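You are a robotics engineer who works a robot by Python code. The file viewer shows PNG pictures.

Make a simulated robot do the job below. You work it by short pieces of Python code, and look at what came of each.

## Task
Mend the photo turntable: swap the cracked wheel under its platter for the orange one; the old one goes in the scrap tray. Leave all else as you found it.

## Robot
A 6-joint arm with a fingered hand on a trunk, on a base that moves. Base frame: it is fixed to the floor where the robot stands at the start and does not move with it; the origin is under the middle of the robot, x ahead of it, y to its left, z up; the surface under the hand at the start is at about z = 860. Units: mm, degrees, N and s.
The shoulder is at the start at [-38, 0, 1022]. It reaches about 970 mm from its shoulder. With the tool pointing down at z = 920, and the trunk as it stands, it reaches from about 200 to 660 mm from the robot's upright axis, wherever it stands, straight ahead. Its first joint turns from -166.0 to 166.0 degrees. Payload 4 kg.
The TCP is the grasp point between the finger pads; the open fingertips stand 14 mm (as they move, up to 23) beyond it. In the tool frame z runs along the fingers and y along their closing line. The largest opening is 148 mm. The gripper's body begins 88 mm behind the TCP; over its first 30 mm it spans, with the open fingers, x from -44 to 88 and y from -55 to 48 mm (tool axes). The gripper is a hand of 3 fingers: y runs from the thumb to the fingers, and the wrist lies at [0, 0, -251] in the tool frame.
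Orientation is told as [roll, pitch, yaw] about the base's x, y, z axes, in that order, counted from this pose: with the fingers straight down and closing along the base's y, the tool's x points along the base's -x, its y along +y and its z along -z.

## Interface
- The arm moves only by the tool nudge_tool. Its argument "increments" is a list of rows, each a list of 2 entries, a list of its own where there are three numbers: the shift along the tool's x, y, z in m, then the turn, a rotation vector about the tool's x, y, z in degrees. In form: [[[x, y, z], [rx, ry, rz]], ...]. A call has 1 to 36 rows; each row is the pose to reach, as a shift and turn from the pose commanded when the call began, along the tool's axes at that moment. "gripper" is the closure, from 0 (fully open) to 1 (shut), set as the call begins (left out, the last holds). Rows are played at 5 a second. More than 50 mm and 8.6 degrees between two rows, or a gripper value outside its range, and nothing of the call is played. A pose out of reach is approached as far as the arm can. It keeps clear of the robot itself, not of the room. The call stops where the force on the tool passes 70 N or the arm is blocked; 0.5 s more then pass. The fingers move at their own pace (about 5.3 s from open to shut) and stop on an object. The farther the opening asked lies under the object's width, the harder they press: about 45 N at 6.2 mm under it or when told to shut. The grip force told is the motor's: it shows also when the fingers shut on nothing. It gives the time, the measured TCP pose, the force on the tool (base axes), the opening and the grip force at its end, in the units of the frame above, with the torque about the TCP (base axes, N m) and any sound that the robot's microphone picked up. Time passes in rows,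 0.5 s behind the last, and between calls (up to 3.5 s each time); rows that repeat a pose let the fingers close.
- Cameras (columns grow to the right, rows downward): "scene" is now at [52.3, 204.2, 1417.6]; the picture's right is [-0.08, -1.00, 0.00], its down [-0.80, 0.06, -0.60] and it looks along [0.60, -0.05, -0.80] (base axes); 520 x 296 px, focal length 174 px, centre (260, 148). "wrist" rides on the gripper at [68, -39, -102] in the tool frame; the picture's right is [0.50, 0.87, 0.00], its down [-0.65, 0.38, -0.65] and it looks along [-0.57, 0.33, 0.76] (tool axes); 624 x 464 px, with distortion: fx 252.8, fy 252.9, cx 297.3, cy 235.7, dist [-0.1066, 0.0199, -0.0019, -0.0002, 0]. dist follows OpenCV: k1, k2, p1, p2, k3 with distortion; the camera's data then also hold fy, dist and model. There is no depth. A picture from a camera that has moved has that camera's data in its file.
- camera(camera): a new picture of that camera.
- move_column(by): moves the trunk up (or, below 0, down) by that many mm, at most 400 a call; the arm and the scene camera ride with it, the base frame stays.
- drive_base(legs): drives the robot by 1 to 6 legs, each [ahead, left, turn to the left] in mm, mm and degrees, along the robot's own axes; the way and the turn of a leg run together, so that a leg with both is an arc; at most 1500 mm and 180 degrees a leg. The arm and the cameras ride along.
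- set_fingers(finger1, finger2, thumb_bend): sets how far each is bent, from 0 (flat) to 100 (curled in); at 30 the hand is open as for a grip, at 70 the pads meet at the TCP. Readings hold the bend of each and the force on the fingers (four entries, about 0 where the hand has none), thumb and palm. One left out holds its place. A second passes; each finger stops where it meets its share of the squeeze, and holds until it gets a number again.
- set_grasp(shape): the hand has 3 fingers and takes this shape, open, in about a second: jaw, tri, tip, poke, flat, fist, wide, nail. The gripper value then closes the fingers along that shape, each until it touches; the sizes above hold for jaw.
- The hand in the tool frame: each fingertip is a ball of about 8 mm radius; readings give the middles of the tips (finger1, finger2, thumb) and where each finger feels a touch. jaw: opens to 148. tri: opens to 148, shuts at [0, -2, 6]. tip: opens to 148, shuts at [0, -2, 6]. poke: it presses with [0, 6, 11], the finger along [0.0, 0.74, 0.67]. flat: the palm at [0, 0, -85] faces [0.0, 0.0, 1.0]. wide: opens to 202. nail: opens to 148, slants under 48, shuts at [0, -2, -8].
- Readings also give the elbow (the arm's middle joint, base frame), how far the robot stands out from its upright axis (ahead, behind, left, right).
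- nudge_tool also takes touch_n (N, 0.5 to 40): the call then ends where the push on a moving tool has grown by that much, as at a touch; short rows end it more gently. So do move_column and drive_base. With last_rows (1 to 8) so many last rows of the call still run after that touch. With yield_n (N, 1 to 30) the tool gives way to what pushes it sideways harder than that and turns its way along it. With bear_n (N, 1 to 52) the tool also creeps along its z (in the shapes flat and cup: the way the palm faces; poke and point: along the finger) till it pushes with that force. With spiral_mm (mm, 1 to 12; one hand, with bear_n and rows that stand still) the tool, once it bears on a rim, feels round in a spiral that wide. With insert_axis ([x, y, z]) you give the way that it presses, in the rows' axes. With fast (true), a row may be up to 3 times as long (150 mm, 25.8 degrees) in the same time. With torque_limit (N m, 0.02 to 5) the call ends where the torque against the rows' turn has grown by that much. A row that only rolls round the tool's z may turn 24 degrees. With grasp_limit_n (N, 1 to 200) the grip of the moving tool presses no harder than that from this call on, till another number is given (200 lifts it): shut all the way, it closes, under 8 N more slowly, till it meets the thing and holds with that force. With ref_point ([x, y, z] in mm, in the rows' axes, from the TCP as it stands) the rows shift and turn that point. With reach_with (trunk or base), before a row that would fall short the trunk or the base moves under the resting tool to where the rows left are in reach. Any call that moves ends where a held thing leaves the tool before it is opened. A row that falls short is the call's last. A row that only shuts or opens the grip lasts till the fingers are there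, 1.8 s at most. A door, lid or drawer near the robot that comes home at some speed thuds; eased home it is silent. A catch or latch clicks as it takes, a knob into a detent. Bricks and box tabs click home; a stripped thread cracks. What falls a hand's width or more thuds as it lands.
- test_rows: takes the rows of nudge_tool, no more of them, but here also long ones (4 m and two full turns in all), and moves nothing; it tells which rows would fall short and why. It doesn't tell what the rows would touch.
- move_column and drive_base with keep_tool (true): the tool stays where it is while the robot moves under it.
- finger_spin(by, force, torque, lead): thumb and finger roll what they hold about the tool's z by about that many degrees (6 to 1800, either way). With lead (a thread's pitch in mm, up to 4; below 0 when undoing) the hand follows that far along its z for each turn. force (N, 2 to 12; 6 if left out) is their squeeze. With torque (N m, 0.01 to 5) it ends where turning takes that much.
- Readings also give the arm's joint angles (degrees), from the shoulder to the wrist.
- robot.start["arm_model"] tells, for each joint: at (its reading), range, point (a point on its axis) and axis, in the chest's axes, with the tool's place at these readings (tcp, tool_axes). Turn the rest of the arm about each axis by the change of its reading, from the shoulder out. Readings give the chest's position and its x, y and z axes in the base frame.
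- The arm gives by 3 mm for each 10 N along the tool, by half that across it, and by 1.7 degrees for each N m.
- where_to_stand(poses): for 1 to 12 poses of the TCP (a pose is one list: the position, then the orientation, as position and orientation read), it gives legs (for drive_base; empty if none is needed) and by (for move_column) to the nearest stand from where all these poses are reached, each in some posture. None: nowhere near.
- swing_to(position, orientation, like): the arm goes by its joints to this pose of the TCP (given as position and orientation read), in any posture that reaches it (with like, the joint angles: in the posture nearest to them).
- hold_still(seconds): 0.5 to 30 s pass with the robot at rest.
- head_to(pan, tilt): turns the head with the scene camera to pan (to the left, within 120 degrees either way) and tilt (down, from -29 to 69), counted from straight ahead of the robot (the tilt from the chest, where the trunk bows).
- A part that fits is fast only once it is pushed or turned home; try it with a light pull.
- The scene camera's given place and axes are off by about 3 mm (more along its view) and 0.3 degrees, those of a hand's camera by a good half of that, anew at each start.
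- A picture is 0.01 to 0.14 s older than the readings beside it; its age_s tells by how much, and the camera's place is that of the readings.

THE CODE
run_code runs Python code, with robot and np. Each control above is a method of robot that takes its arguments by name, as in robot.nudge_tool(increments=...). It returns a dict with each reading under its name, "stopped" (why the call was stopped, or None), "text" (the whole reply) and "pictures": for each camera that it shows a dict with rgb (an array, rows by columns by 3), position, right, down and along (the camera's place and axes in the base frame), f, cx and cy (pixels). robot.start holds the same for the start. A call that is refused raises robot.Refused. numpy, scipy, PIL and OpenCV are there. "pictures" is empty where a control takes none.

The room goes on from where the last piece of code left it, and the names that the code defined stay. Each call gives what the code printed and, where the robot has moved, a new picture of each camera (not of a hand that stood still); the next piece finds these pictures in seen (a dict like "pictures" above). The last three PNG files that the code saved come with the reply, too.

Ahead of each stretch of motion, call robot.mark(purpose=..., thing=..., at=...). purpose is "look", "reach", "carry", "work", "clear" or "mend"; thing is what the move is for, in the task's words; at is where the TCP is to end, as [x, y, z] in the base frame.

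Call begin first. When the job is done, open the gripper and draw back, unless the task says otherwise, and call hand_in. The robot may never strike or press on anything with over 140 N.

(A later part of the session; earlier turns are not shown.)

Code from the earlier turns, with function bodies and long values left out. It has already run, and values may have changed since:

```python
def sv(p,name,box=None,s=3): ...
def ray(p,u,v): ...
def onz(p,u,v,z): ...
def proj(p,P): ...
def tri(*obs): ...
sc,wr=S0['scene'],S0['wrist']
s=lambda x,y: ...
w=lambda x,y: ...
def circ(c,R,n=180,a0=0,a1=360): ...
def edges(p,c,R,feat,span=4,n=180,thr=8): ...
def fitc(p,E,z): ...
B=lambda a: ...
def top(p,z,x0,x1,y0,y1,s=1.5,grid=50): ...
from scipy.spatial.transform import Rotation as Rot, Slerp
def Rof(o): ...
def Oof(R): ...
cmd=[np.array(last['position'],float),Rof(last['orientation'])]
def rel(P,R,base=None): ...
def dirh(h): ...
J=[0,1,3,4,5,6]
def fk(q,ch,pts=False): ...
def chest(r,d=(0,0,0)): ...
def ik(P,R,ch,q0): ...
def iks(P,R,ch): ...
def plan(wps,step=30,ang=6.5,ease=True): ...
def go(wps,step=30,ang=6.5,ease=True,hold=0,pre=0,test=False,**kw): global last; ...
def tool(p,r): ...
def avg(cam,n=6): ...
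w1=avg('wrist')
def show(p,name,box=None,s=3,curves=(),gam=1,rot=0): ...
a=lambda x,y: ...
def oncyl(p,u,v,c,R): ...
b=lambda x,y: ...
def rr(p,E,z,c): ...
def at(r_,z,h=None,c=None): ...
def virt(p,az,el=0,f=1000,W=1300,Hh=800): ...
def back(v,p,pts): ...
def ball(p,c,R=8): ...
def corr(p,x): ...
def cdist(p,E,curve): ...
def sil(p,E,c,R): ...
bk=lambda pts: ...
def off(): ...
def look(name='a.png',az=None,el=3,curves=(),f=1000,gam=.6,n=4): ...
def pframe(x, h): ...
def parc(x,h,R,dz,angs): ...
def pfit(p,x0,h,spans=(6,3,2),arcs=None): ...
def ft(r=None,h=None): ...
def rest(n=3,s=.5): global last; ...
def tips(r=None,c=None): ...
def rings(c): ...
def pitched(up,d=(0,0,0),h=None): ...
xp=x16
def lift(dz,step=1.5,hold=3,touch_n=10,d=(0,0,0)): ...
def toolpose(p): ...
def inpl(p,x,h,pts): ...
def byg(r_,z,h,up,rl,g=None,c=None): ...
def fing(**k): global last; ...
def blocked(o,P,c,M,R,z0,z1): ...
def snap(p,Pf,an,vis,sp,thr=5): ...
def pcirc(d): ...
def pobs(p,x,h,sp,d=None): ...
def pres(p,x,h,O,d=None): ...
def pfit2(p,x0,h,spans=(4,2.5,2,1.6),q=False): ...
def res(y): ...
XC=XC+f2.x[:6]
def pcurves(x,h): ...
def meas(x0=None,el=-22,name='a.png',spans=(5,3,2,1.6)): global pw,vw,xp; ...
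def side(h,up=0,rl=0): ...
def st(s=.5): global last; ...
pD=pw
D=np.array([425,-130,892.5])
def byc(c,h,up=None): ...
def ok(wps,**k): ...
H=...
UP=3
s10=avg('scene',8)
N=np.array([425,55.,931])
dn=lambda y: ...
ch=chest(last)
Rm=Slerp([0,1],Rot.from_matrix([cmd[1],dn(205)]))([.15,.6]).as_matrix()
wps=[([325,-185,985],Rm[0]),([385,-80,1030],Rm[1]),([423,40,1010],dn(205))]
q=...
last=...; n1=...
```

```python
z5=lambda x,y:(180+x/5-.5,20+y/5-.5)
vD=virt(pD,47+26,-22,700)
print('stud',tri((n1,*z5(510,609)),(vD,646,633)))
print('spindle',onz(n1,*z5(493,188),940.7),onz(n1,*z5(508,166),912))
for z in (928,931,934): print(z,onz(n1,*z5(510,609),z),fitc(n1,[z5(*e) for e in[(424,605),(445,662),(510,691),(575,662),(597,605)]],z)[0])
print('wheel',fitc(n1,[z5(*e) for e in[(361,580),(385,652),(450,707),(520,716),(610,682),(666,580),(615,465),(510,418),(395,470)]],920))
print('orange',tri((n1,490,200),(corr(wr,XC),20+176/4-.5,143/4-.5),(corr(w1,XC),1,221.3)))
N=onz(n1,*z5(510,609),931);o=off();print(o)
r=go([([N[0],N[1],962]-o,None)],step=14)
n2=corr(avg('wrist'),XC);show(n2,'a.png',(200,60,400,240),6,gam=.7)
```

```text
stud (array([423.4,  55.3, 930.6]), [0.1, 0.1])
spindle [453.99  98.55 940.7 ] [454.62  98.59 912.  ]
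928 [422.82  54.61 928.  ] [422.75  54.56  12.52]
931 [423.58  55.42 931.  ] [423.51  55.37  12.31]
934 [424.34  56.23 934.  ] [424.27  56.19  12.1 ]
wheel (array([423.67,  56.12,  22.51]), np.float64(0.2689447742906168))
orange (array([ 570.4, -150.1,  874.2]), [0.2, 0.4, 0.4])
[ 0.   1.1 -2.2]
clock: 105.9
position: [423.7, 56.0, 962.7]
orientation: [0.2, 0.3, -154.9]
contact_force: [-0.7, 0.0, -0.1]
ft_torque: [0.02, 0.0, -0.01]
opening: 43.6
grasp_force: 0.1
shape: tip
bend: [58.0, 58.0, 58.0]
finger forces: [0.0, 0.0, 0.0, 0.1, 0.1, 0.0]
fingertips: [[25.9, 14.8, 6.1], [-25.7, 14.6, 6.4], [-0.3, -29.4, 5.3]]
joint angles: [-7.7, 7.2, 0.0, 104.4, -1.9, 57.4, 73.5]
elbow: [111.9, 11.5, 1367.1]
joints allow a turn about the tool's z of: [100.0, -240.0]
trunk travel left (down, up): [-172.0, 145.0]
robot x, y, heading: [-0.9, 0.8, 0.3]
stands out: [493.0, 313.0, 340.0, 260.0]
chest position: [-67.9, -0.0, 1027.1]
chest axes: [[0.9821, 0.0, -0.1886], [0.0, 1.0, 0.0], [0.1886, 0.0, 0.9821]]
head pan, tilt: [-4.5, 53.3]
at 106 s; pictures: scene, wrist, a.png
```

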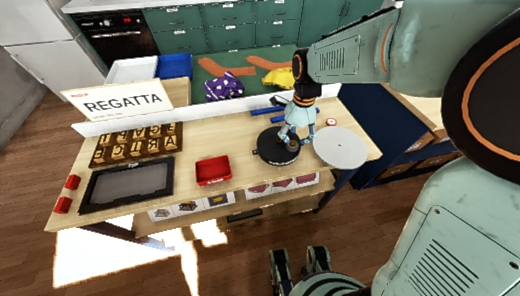

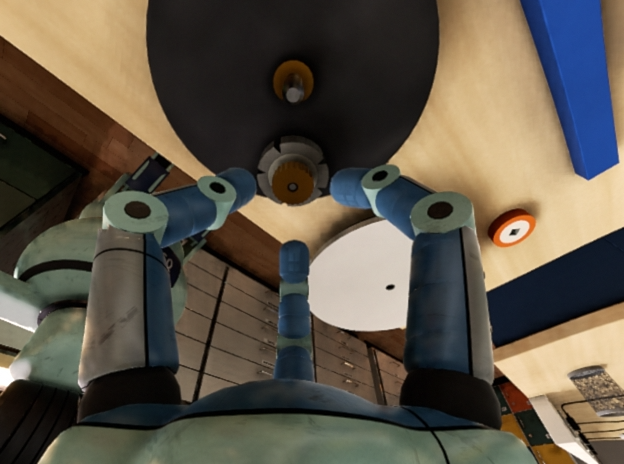

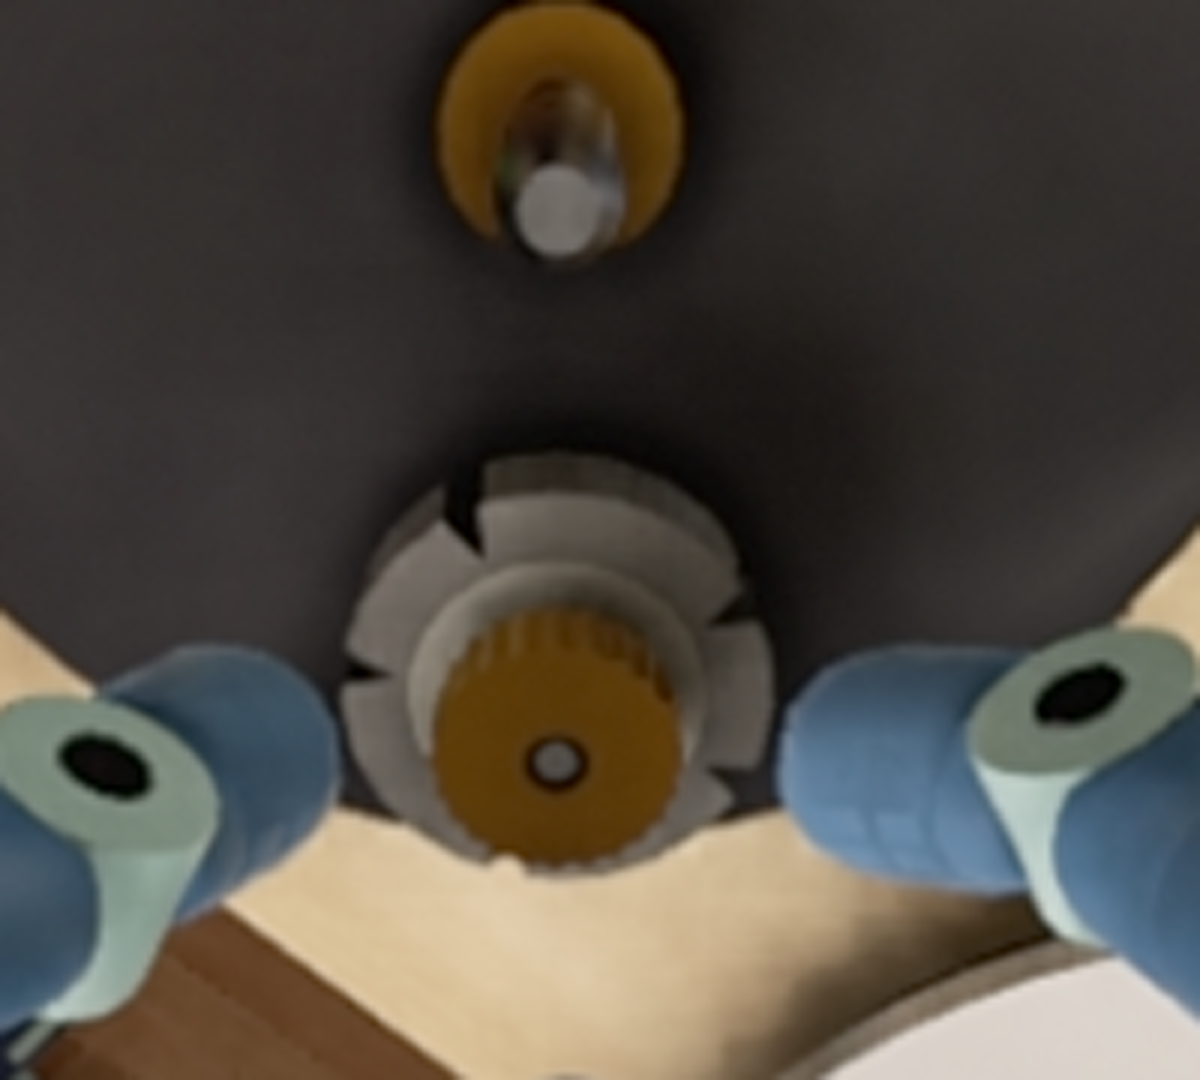

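```python
z6=lambda x,y:(200+x/6-.5,60+y/6-.5)
print('stud',tri((n1,*z5(510,609)),(n2,*z6(556,762)),(vD,646,633)))
print('spindle',tri((n1,*z5(493,188)),(n2,*z6(556,210))),onz(n2,*z6(556,210),940.7),onz(n2,*z6(556,210),939))
print('nut',fitc(n2,[z6(*e) for e in[(433,755),(462,825),(556,866),(650,825),(681,755)]],930.7))
Ew2=[z6(*e) for e in[(350,635),(400,555),(490,500),(560,492),(650,512),(730,580),(773,680),(765,745),(640,862),(560,878),(342,700)]]
for z in (917,919,921): print(z,fitc(n2,Ew2,z))
N=onz(n2,*z6(556,762),930.7);print(N)
print('nut base',oncyl(n2,*z6(556,606),N,12.2),'nut top',oncyl(n2,*z6(556,645),N,12.2),'wheel',oncyl(n2,*z6(560,492),N,22.5),oncyl(n2,*z6(560,452),N,22.5))
```

```text
stud (array([423.3,  56. , 929.9]), [0.9, 0.9, 0.2])
spindle (array([453. ,  98.3, 931.4]), [0.2, 0.2]) [453.94  99.78 940.7 ] [453.74  99.52 939.  ]
nut (array([423.55,  57.36,  12.23]), np.float64(0.10112464120598297))
917 (array([423.2 ,  56.89,  22.7 ]), np.float64(0.1371070995340098))
919 (array([423.82,  57.73,  22.39]), np.float64(0.1351192279894775))
921 (array([424.44,  58.58,  22.08]), np.float64(0.1331336984245759))
[423.46  57.33 930.7 ]
nut base [430.52  67.29 921.24] nut top [430.57  67.25 929.99] wheel [436.81  75.45 917.9 ] [436.76  75.48 906.46]
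at 106 s; pictures: none, as the robot has not moved
```

```python
N=np.array([423.5,56.5,930.3]);o=off();print(o)
r=go([([N[0]-o[0],N[1]-o[1],933.7-o[2]],None)],step=7,gripper=0.76)
def nutm(name='a.png',z=930.3):
    p=corr(avg('wrist'),XC);show(p,name,(220,130,370,280),7,[circ([N[0],N[1],z],12.2,40),circ([N[0],N[1],z],.2,4),circ([N[0],N[1],918.5],22.5,60)],gam=.7);return p
n3=nutm('b.png')
robot.mark(purpose='work',thing='nut on the cracked wheel',at=[N[0],N[1],936])
last=robot.finger_spin(by=-360,force=10,lead=-1);print(last['text'])
n4=nutm()
```

```text
[ 0.12  1.68 -1.5 ]
clock: 107.4
position: [422.8, 56.0, 933.0]
orientation: [0.2, 0.3, -154.9]
contact_force: [-0.6, 0.6, 0.3]
ft_torque: [0.02, 0.04, 0.02]
opening: 35.0
grasp_force: 0.0
shape: tip
bend: [61.0, 61.0, 61.0]
finger forces: [0.1, 0.0, 0.0, 0.1, 0.0, 0.0]
fingertips: [[21.1, 11.4, 5.9], [-23.0, 13.5, 6.3], [0.1, -24.7, 6.0]]
joint angles: [-7.6, 9.3, 0.0, 106.6, -2.0, 53.0, 73.6]
elbow: [124.2, 11.4, 1358.2]
joints allow a turn about the tool's z of: [100.0, -240.0]
trunk travel left (down, up): [-172.0, 145.0]
robot x, y, heading: [-0.9, 0.8, 0.3]
stands out: [493.0, 313.0, 340.0, 260.0]
chest position: [-67.9, -0.0, 1027.1]
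chest axes: [[0.9821, 0.0, -0.1886], [0.0, 1.0, 0.0], [0.1886, 0.0, 0.9821]]
head pan, tilt: [-4.5, 53.3]
clock: 134.9
position: [422.4, 60.2, 944.2]
orientation: [0.4, -0.8, 24.1]
contact_force: [0.0, 0.5, 0.2]
mean force: [-0.07, -0.18, -0.11]
ft_torque: [0.01, 0.01, 0.03]
opening: 30.0
grasp_force: 0.0
shape: tip
bend: [62.0, 62.0, 62.0]
finger forces: [0.0, 0.0, 0.1, 0.0, 0.0, 0.1]
fingertips: [[19.7, 10.7, 5.1], [-20.0, 11.0, 6.1], [0.3, -22.8, 5.4]]
joint angles: [-7.7, 8.2, 0.0, 106.3, -1.2, 54.0, -105.9]
elbow: [121.3, 9.9, 1360.7]
trunk travel left (down, up): [-172.0, 145.0]
robot x, y, heading: [-0.9, 0.8, 0.3]
stands out: [472.0, 313.0, 340.0, 260.0]
chest position: [-67.9, -0.0, 1027.1]
chest axes: [[0.9821, 0.0, -0.1886], [0.0, 1.0, 0.0], [0.1886, 0.0, 0.9821]]
head pan, tilt: [-4.5, 53.3]
fingers rolled: -360.0
strokes: 4
at 135 s; pictures: scene, wrist, b.png, a.png
```

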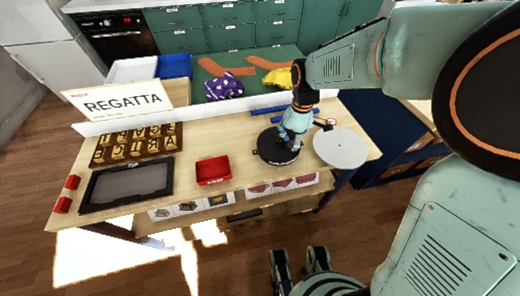

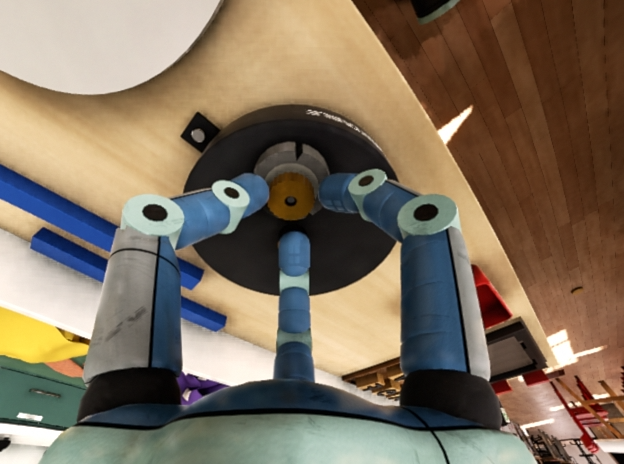

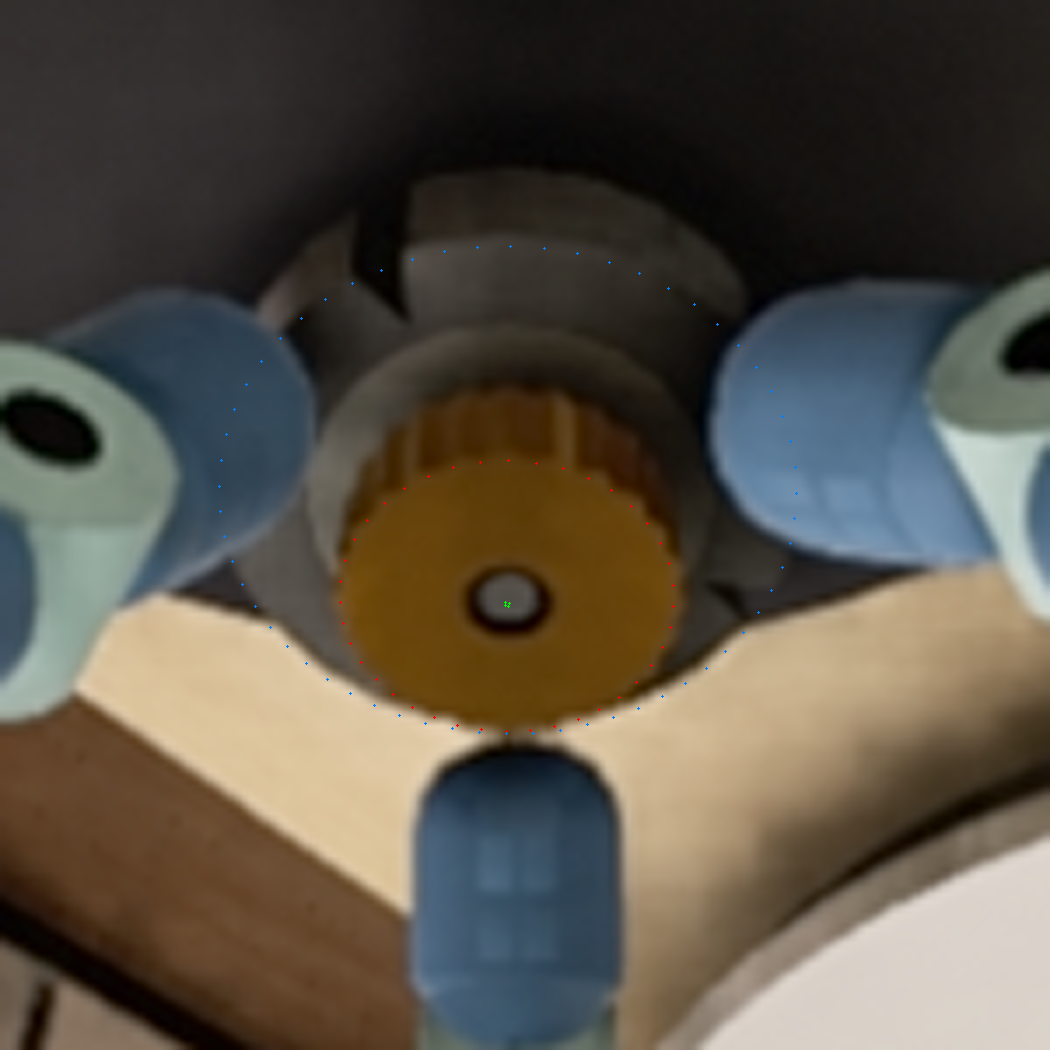

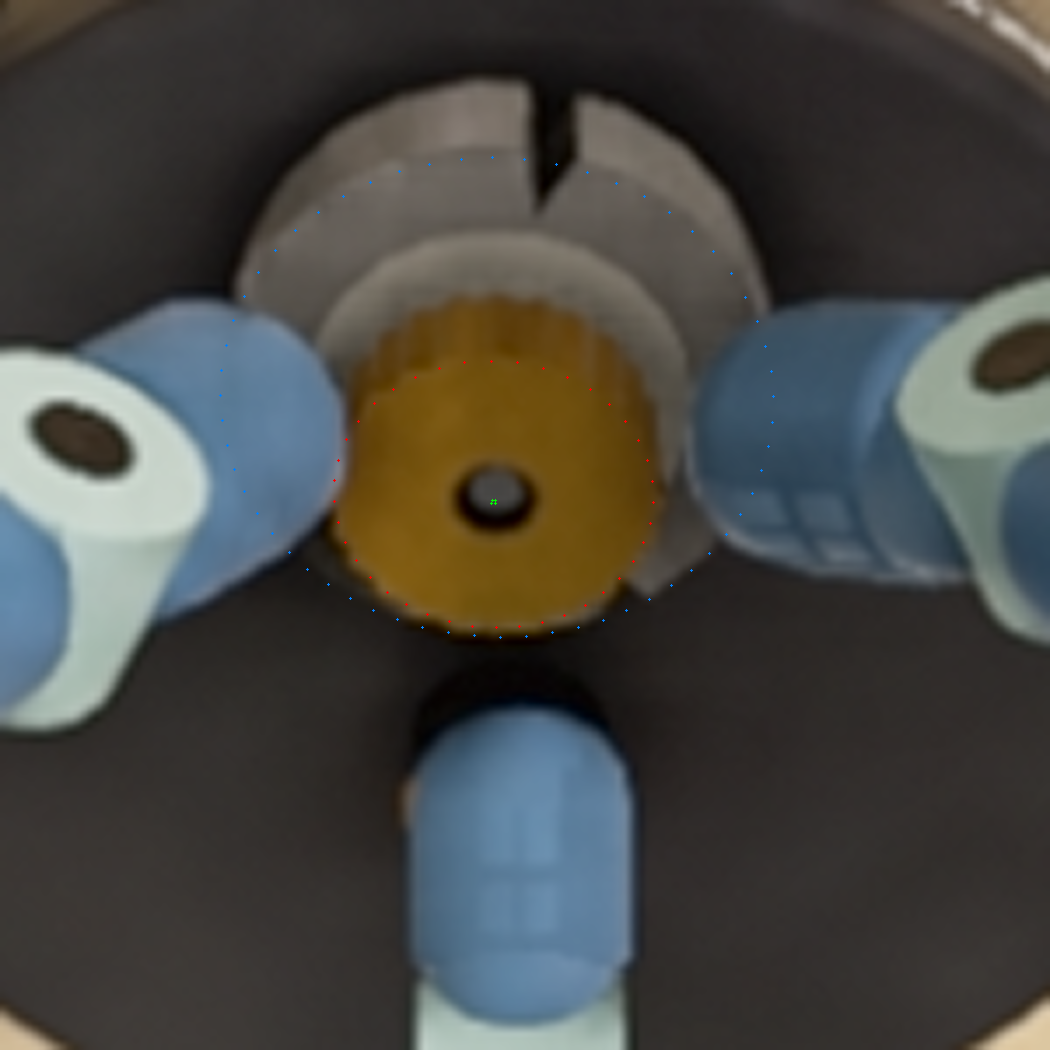

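```python
def sync(): cmd[:]=[np.array(last['position'],float),Rof(last['orientation'])]
Rz=lambda a:Rot.from_euler('z',a,degrees=True).as_matrix()
def brief(): print({a:last.get(a) for a in ('stopped','position','orientation','contact_force','mean force','ft_torque','opening','grasp_force','finger forces','fingertips','touch','sound') if last.get(a) is not None},'j6',last['joint angles'][-1])
def roll(a,dz=0,then=(),per=22,pre=0,**kw):
    # a: degrees about tool z (+ = clockwise from above); dz: rise over the turn; then: further (P,R) rows
    global last
    n=int(np.ceil(abs(a)/per));t=np.cumsum(np.r_[.5,np.ones(n-1),.5])/n
    rows=[[[0,0,0],[0,0,0]]]*pre+[[[0,0,float(-dz*s/1000)],[0,0,float(a*s)]] for s in t]
    end=[cmd[0]-cmd[1][:,2]*dz,cmd[1]@Rz(a)]
    for P,R in then: rows.append(rel(P,R));end=[np.array(P,float),R]
    y0=last['joint angles'][-1];c0=[cmd[0].copy(),cmd[1].copy()]
    last=robot.nudge_tool(increments=rows,**kw)
    if last['stopped']:
        d=last['joint angles'][-1]-y0;cmd[:]=[c0[0]-c0[1][:,2]*dz*d/a,c0[1]@Rz(d)]
    else: cmd[:]=end
    brief();print([l for l in last['text'].split('\n') if 'sound' in l or 'heard' in l])
sync();cmd[0]+=[0,-.5,1.8]
robot.mark(purpose='reach',thing='nut on the cracked wheel',at=[N[0],N[1],933.5])
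Y=24.1-268;O=np.array([-.3,1.1,-2.0])
T=np.array([N[0],N[1],933.5])-O
roll(268,then=[(T+[0,0,8],dn(Y)),(T+[0,0,3],dn(Y)),(T,dn(Y))])
n5=nutm()
```

```text
{'position': [425.1, 56.3, 934.1], 'orientation': [-0.4, 0.1, 116.0], 'contact_force': [-0.9, -0.3, 0.5], 'ft_torque': [0.0, -0.02, -0.01], 'opening': 29.9, 'grasp_force': 0.1, 'finger forces': [0.0, 0.5, 0.1, 0.1, 0.0, 0.0], 'fingertips': [[19.7, 10.7, 5.1], [-20.0, 11.0, 6.1], [0.3, -22.8, 5.4]], 'touch': [None, [-18.1, 14.1, 14.6], None]} j6 162.3
[]
at 139 s; pictures: scene, wrist, a.png
```

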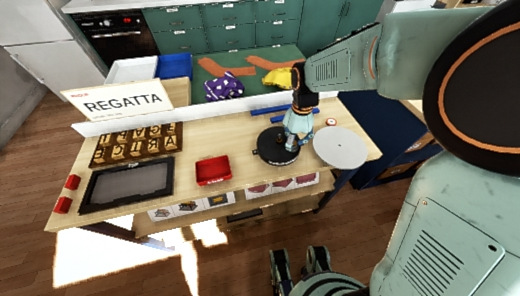

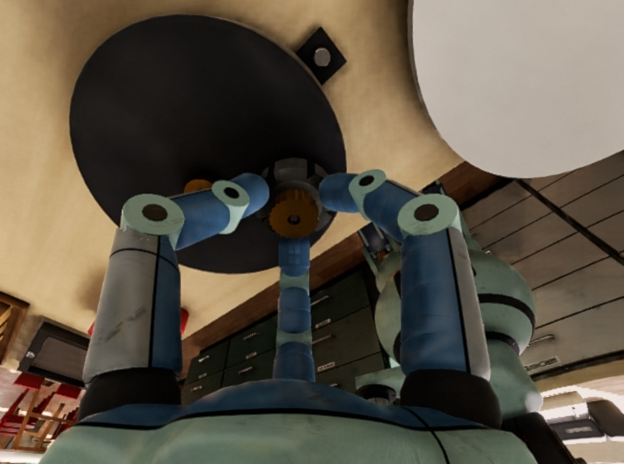

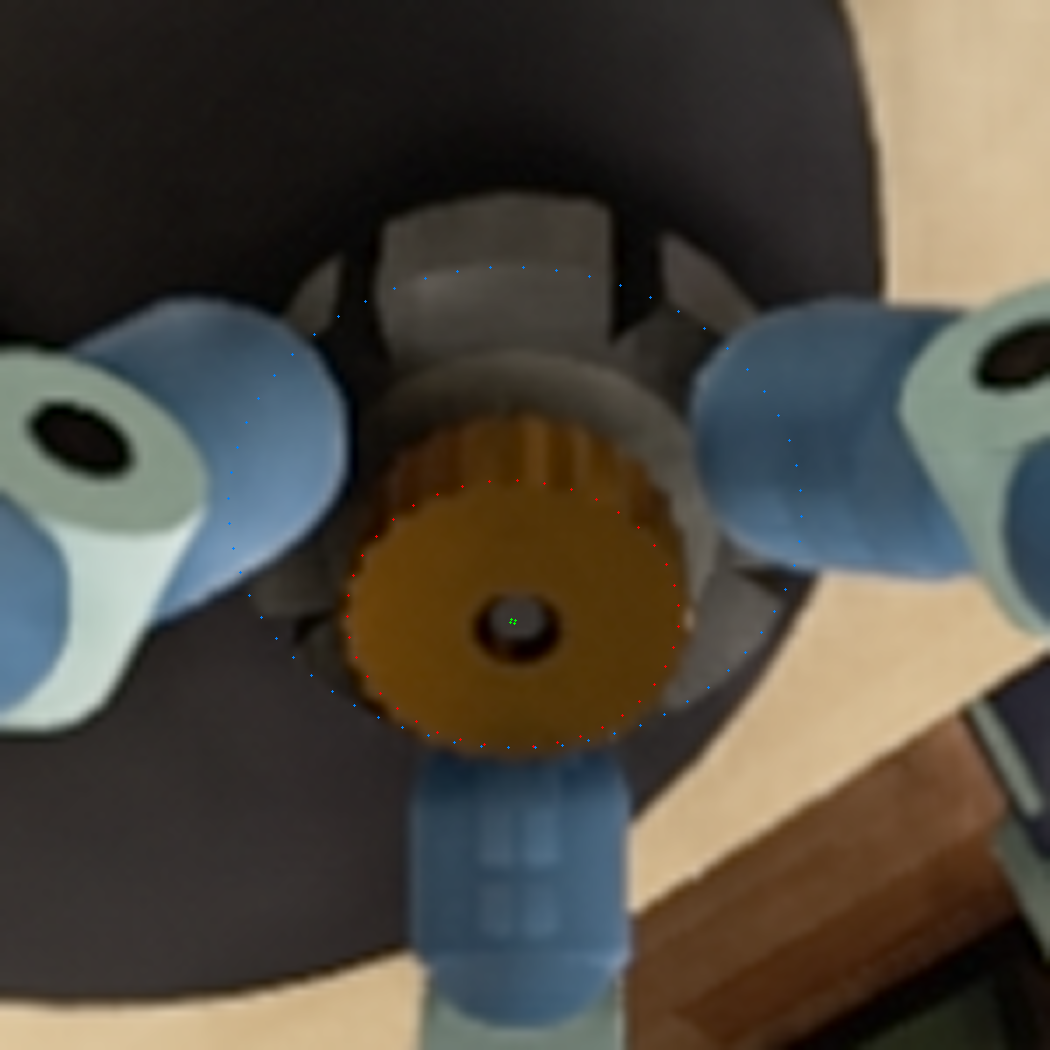

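```python
robot.mark(purpose='work',thing='nut on the cracked wheel',at=[N[0],N[1],936])
import io,contextlib
def qgo(*a,**k):
    with contextlib.redirect_stdout(io.StringIO()): go(*a,**k)
    brief()
    s=[l for l in last['text'].split('\n') if 'sound' in l or 'heard' in l]
    if s: print(s)
qgo([(cmd[0]+[-1.3,0,0.2],None)],hold=3,gripper=1.0,grasp_limit_n=15)
roll(-325,dz=1.0,per=20,torque_limit=0.8)
n6=nutm()
```

```text
{'position': [424.1, 54.8, 932.7], 'orientation': [-0.3, 0.2, 116.1], 'contact_force': [2.8, 1.4, -0.4], 'mean force': [1.37, 0.79, 1.27], 'ft_torque': [0.02, -0.04, -0.02], 'opening': 19.7, 'grasp_force': 14.6, 'finger forces': [12.6, 13.8, 0.0, 0.1, 15.5, 0.0], 'fingertips': [[15.2, 9.2, 5.1], [-16.3, 9.5, 6.4], [0.3, -16.5, 5.7]], 'touch': [[10.6, 6.1, 5.2], [-12.4, 7.1, 6.4], [-0.2, -13.6, 6.4]]} j6 162.3
{'position': [423.5, 56.1, 934.2], 'orientation': [0.0, 0.1, 81.2], 'contact_force': [0.8, 0.5, 0.5], 'ft_torque': [-0.01, -0.01, -0.01], 'opening': 19.3, 'grasp_force': 14.9, 'finger forces': [13.2, 15.1, 0.0, 0.0, 15.6, 0.1], 'fingertips': [[15.2, 9.2, 5.1], [-16.3, 9.5, 6.4], [0.3, -16.5, 5.7]], 'touch': [[10.3, 6.1, 4.9], [-11.6, 6.9, 6.8], [0.2, -11.9, 6.1]]} j6 -162.6
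[]
at 144 s; pictures: scene, wrist, a.png
```

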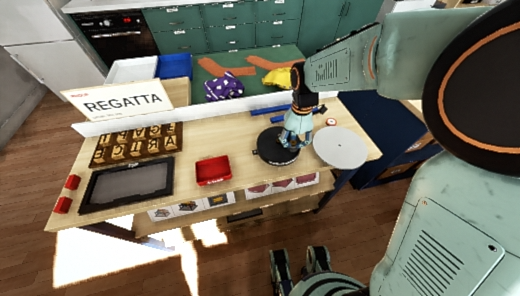

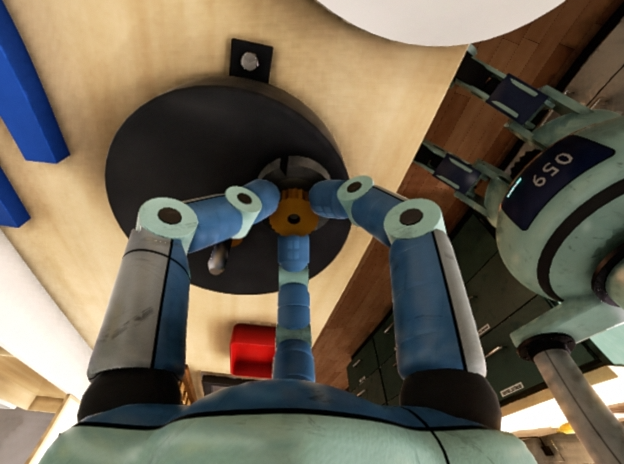

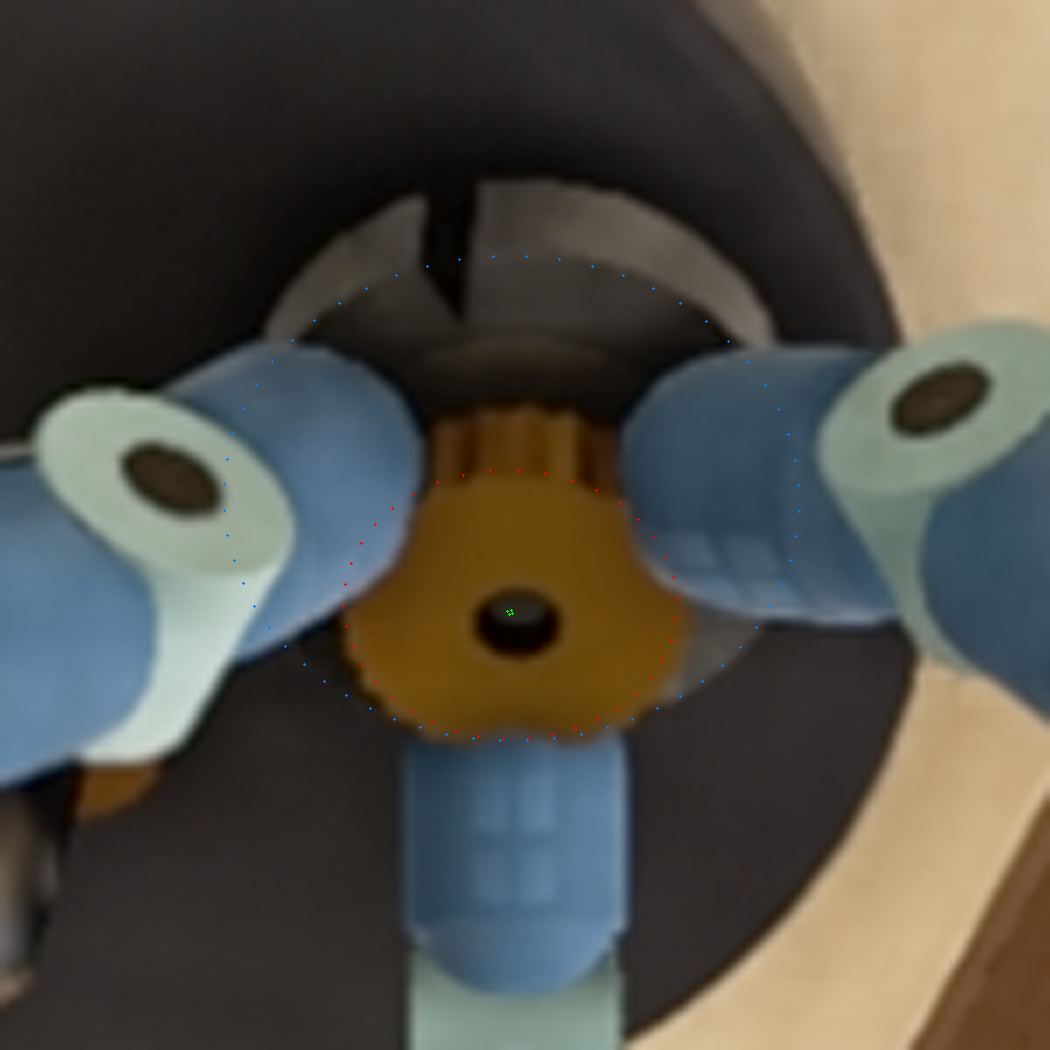

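```python
Pn=cmd[0].copy()
qgo([(cmd[0]+[0,0,2.5],None)],step=1.3,hold=3)
n7=nutm()
```

```text
{'position': [423.5, 55.0, 935.0], 'orientation': [0.1, 0.2, 81.0], 'contact_force': [-1.1, 0.4, -4.7], 'mean force': [-0.01, -0.04, -5.03], 'ft_torque': [0.02, -0.02, -0.02], 'opening': 19.3, 'grasp_force': 14.7, 'finger forces': [13.2, 14.5, 0.1, 0.1, 15.2, 0.0], 'fingertips': [[14.7, 9.1, 5.7], [-16.3, 9.5, 6.4], [0.3, -16.5, 5.7]], 'touch': [[10.9, 6.4, 5.9], [-12.3, 6.6, 6.0], [-0.4, -12.3, 5.9]]} j6 -162.3
at 145 s; pictures: scene, wrist, a.png
```

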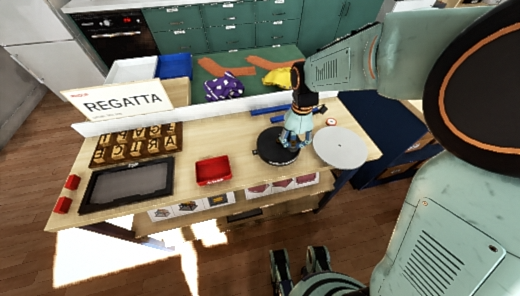

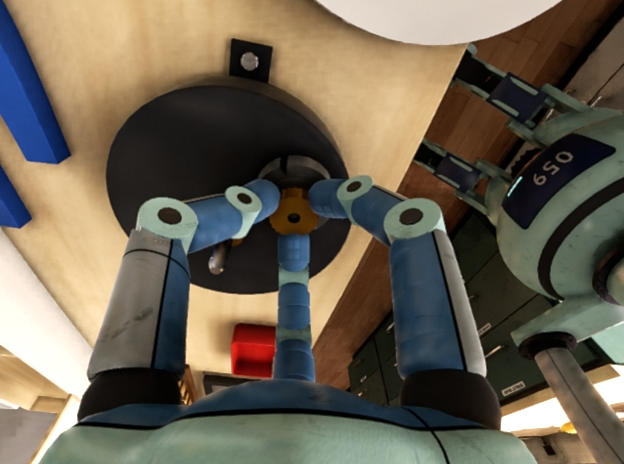

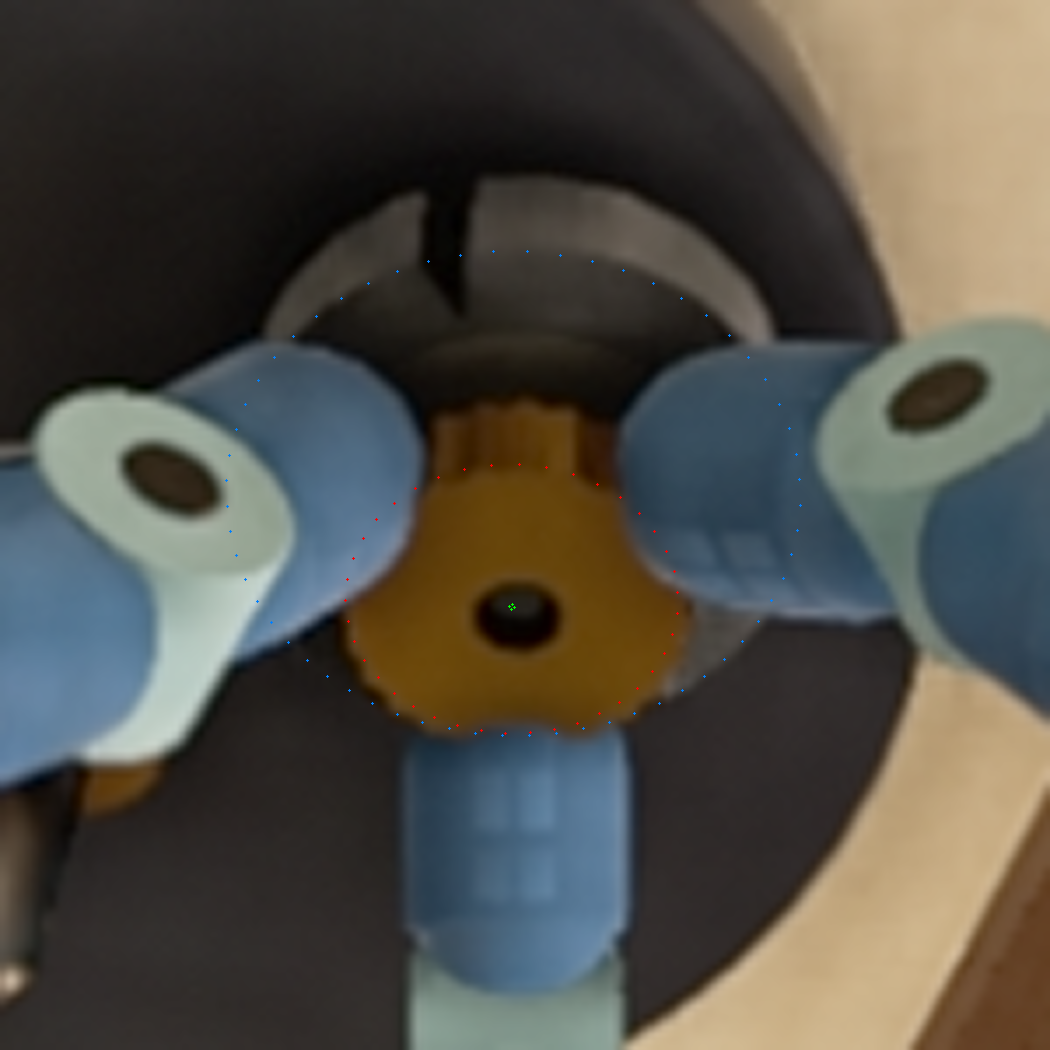

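```python
def stroke(sgn,dz0,dz,a=325,F=15,tl=.8):
    qgo([(cmd[0]+[0,0,dz0],None)],hold=1,gripper=0.8)
    roll(-sgn*a,per=23)
    qgo([],pre=3,gripper=1.0,grasp_limit_n=F)
    roll(sgn*a,dz=dz,per=21,torque_limit=tl)
stroke(-1,-2.5,3.0)
n8=nutm()
```

```text
{'position': [423.7, 55.0, 935.3], 'orientation': [0.0, 0.1, 81.0], 'contact_force': [0.3, -0.5, 0.5], 'ft_torque': [0.01, -0.02, 0.0], 'opening': 29.7, 'grasp_force': 0.0, 'finger forces': [0.1, 0.0, 0.1, 0.0, 0.0, 0.0], 'fingertips': [[18.9, 10.6, 4.6], [-20.1, 11.1, 5.6], [-0.1, -21.6, 5.9]]} j6 -162.4
{'position': [422.9, 54.7, 933.9], 'orientation': [-0.2, 0.1, 115.7], 'contact_force': [-0.3, -0.7, 0.6], 'ft_torque': [-0.03, 0.02, -0.02], 'opening': 30.2, 'grasp_force': 0.0, 'finger forces': [0.0, 0.1, 0.0, 0.0, 0.0, 0.1], 'fingertips': [[18.9, 10.6, 4.6], [-20.1, 11.1, 5.6], [0.1, -22.8, 6.1]]} j6 162.6
[]
{'position': [423.0, 55.0, 933.6], 'orientation': [-0.1, 0.1, 116.0], 'contact_force': [0.3, 0.6, 0.1], 'mean force': [0.07, 0.46, 0.15], 'ft_torque': [0.02, 0.0, 0.0], 'opening': 20.1, 'grasp_force': 11.3, 'finger forces': [9.4, 10.3, 0.1, 0.0, 10.0, 0.0], 'fingertips': [[15.1, 8.8, 6.4], [-17.9, 9.9, 6.6], [-0.7, -17.8, 5.9]], 'touch': [[9.7, 4.6, 6.1], [-12.1, 7.4, 5.6], [-0.9, -12.9, 6.7]]} j6 162.4
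{'position': [424.6, 55.3, 935.8], 'orientation': [0.0, 0.2, 81.3], 'contact_force': [-0.8, -0.1, -3.7], 'ft_torque': [0.04, 0.04, -0.01], 'opening': 18.9, 'grasp_force': 15.4, 'finger forces': [12.9, 14.9, 0.0, 0.0, 12.7, 0.0], 'fingertips': [[15.1, 8.8, 6.4], [-16.3, 10.3, 5.2], [-1.0, -17.5, 6.1]], 'touch': [[10.9, 7.0, 6.0], [-10.7, 7.8, 5.8], [-0.2, -12.3, 5.9]]} j6 -162.8
[]
at 155 s; pictures: scene, wrist, a.png
```

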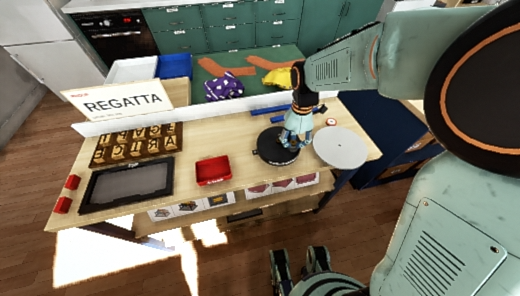

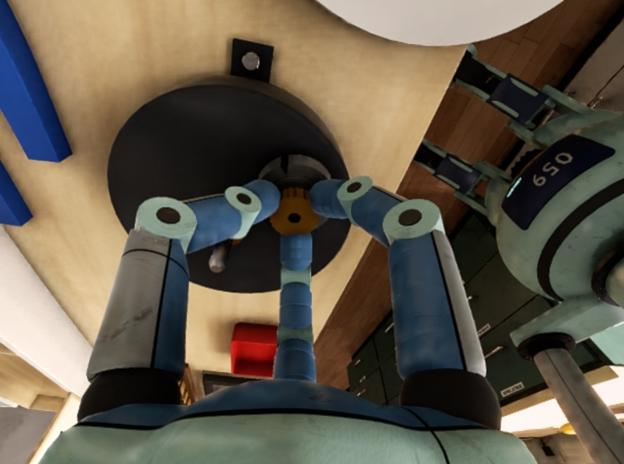

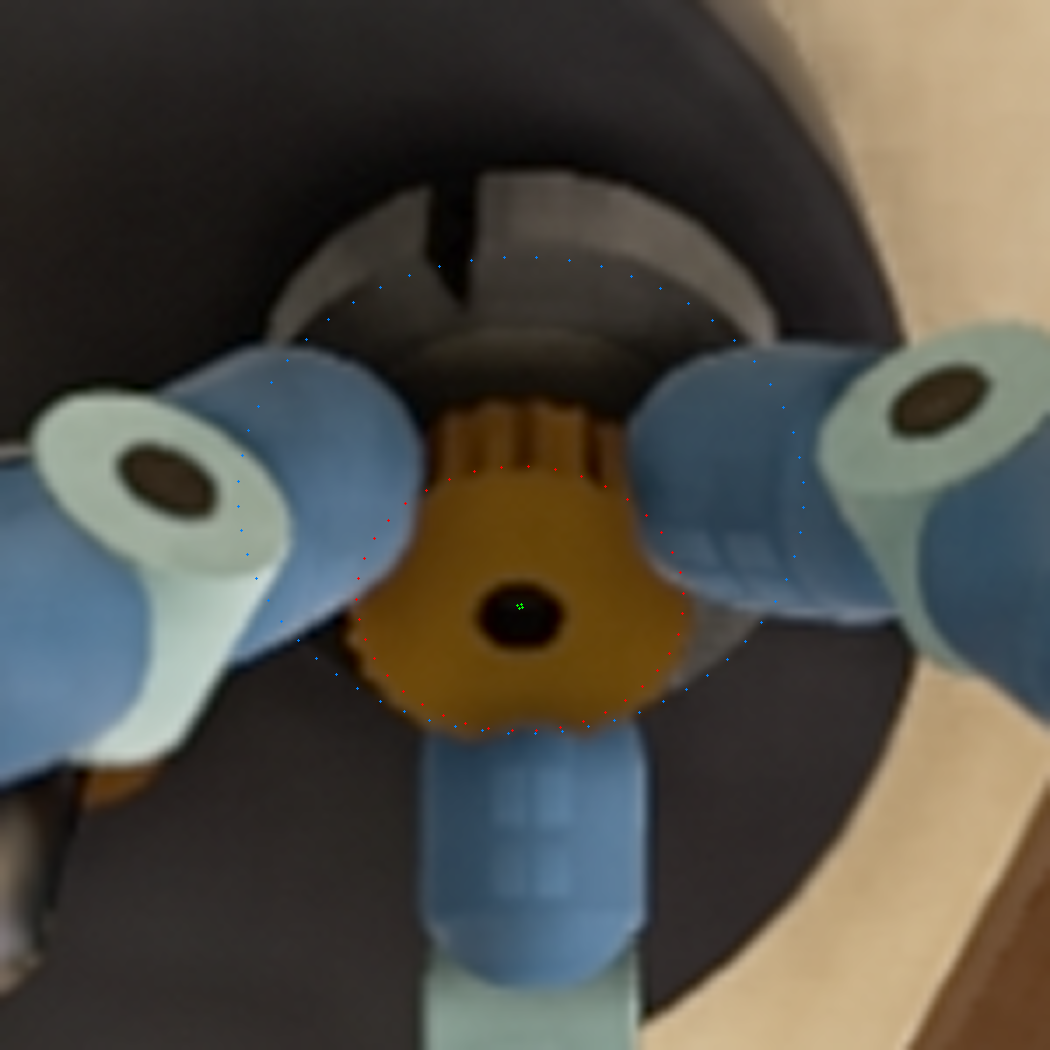

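```python
stroke(-1,-2.5,3.0)
n9=nutm()
```

```text
{'position': [424.8, 55.3, 936.0], 'orientation': [-0.1, 0.2, 81.2], 'contact_force': [-0.1, 1.2, 0.8], 'ft_torque': [0.02, -0.01, 0.01], 'opening': 27.3, 'grasp_force': 0.1, 'finger forces': [0.0, 0.0, 0.1, 0.0, 0.1, 0.0], 'fingertips': [[17.8, 12.1, 5.7], [-18.7, 12.9, 7.0], [-0.3, -21.7, 5.7]]} j6 -162.7
{'position': [424.0, 54.4, 935.0], 'orientation': [-0.1, 0.0, 115.9], 'contact_force': [-1.1, 0.7, 0.0], 'ft_torque': [-0.04, 0.01, 0.05], 'opening': 29.6, 'grasp_force': 0.1, 'finger forces': [0.0, 0.0, 0.0, 0.0, 0.1, 0.0], 'fingertips': [[20.0, 11.9, 6.5], [-18.9, 11.5, 6.8], [-0.8, -23.5, 6.0]]} j6 162.4
[]
{'position': [424.0, 54.3, 934.8], 'orientation': [0.0, 0.2, 116.3], 'contact_force': [-0.3, 0.0, -0.2], 'mean force': [-0.47, -0.11, 0.31], 'ft_torque': [0.03, 0.0, -0.03], 'opening': 21.3, 'grasp_force': 10.0, 'finger forces': [9.3, 10.0, 0.0, 0.0, 9.9, 0.0], 'fingertips': [[14.2, 9.5, 5.4], [-16.8, 9.9, 5.4], [0.1, -18.4, 6.5]], 'touch': [[9.8, 5.6, 5.6], [-11.3, 7.2, 6.9], [-1.3, -13.0, 5.8]]} j6 162.1
{'position': [422.7, 55.1, 935.8], 'orientation': [-0.1, 0.1, 81.1], 'contact_force': [-2.2, -0.3, -2.3], 'ft_torque': [0.03, 0.02, -0.01], 'opening': 21.0, 'grasp_force': 14.7, 'finger forces': [12.5, 13.7, 0.0, 0.0, 12.6, 0.0], 'fingertips': [[14.2, 9.5, 5.4], [-16.8, 9.2, 6.2], [0.3, -16.6, 5.1]], 'touch': [[10.0, 5.9, 5.8], [-12.1, 7.4, 6.0], [-1.4, -11.6, 5.5]]} j6 -162.5
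[]
at 164 s; pictures: scene, wrist, a.png
```

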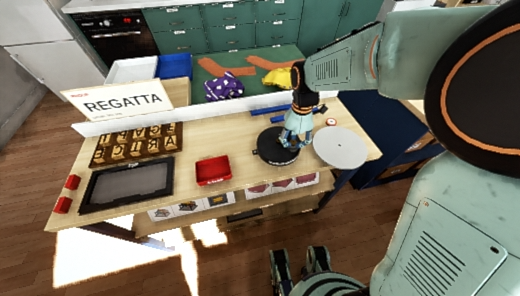

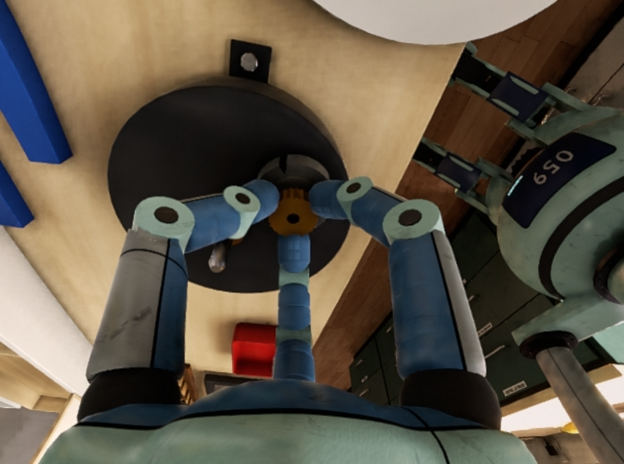

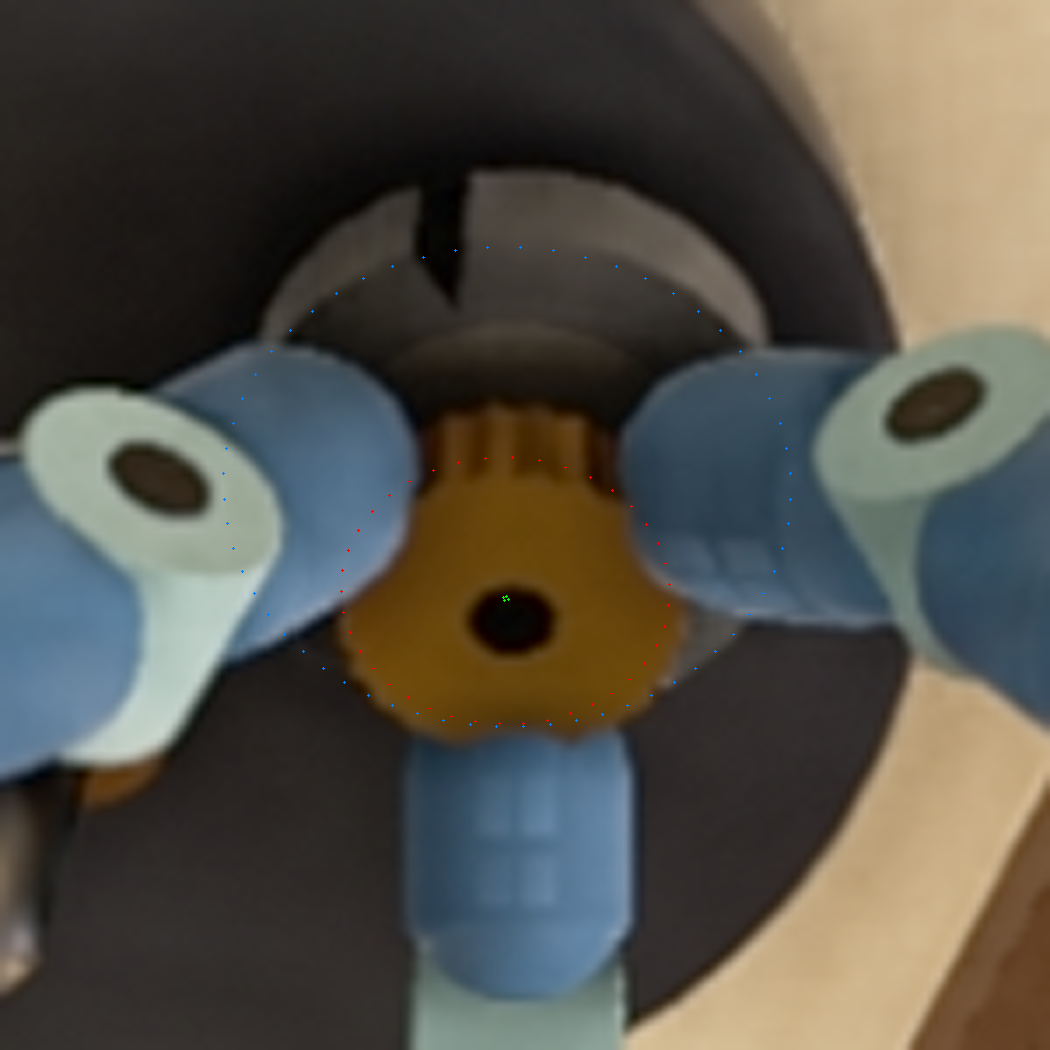

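```python
def stroke(sgn,dz0,dz,a=325,F=15,tl=.8):
    with contextlib.redirect_stdout(io.StringIO()):
        qgo([(cmd[0]+[0,0,dz0],None)],hold=1,gripper=0.8)
        roll(-sgn*a,per=23.5)
        qgo([],pre=3,gripper=1.0,grasp_limit_n=F)
        e=(cmd[0]-cmd[1][:,2]*dz,cmd[1]@Rz(sgn*a))
        roll(sgn*a,dz=dz,per=22,torque_limit=tl,then=[e,e])
    print(last['stopped'],last['position'],last.get('mean force'),last['contact_force'],last['ft_torque'],last['opening'],last['joint angles'][-1],[l for l in last['text'].split('\n') if 'sound' in l or 'heard' in l])
ns=3
for i in range(3):
    stroke(-1,-2.6,3.4);ns+=1
    if last['stopped'] or last.get('mean force',last['contact_force'])[2]>-1.2: break
print(ns);n10=nutm()
```

```text
None [423.1, 54.3, 937.6] None [-0.2, 0.2, -0.4] [0.0, 0.05, -0.04] 20.5 -162.9 []
4
at 174 s; pictures: scene, wrist, a.png
```

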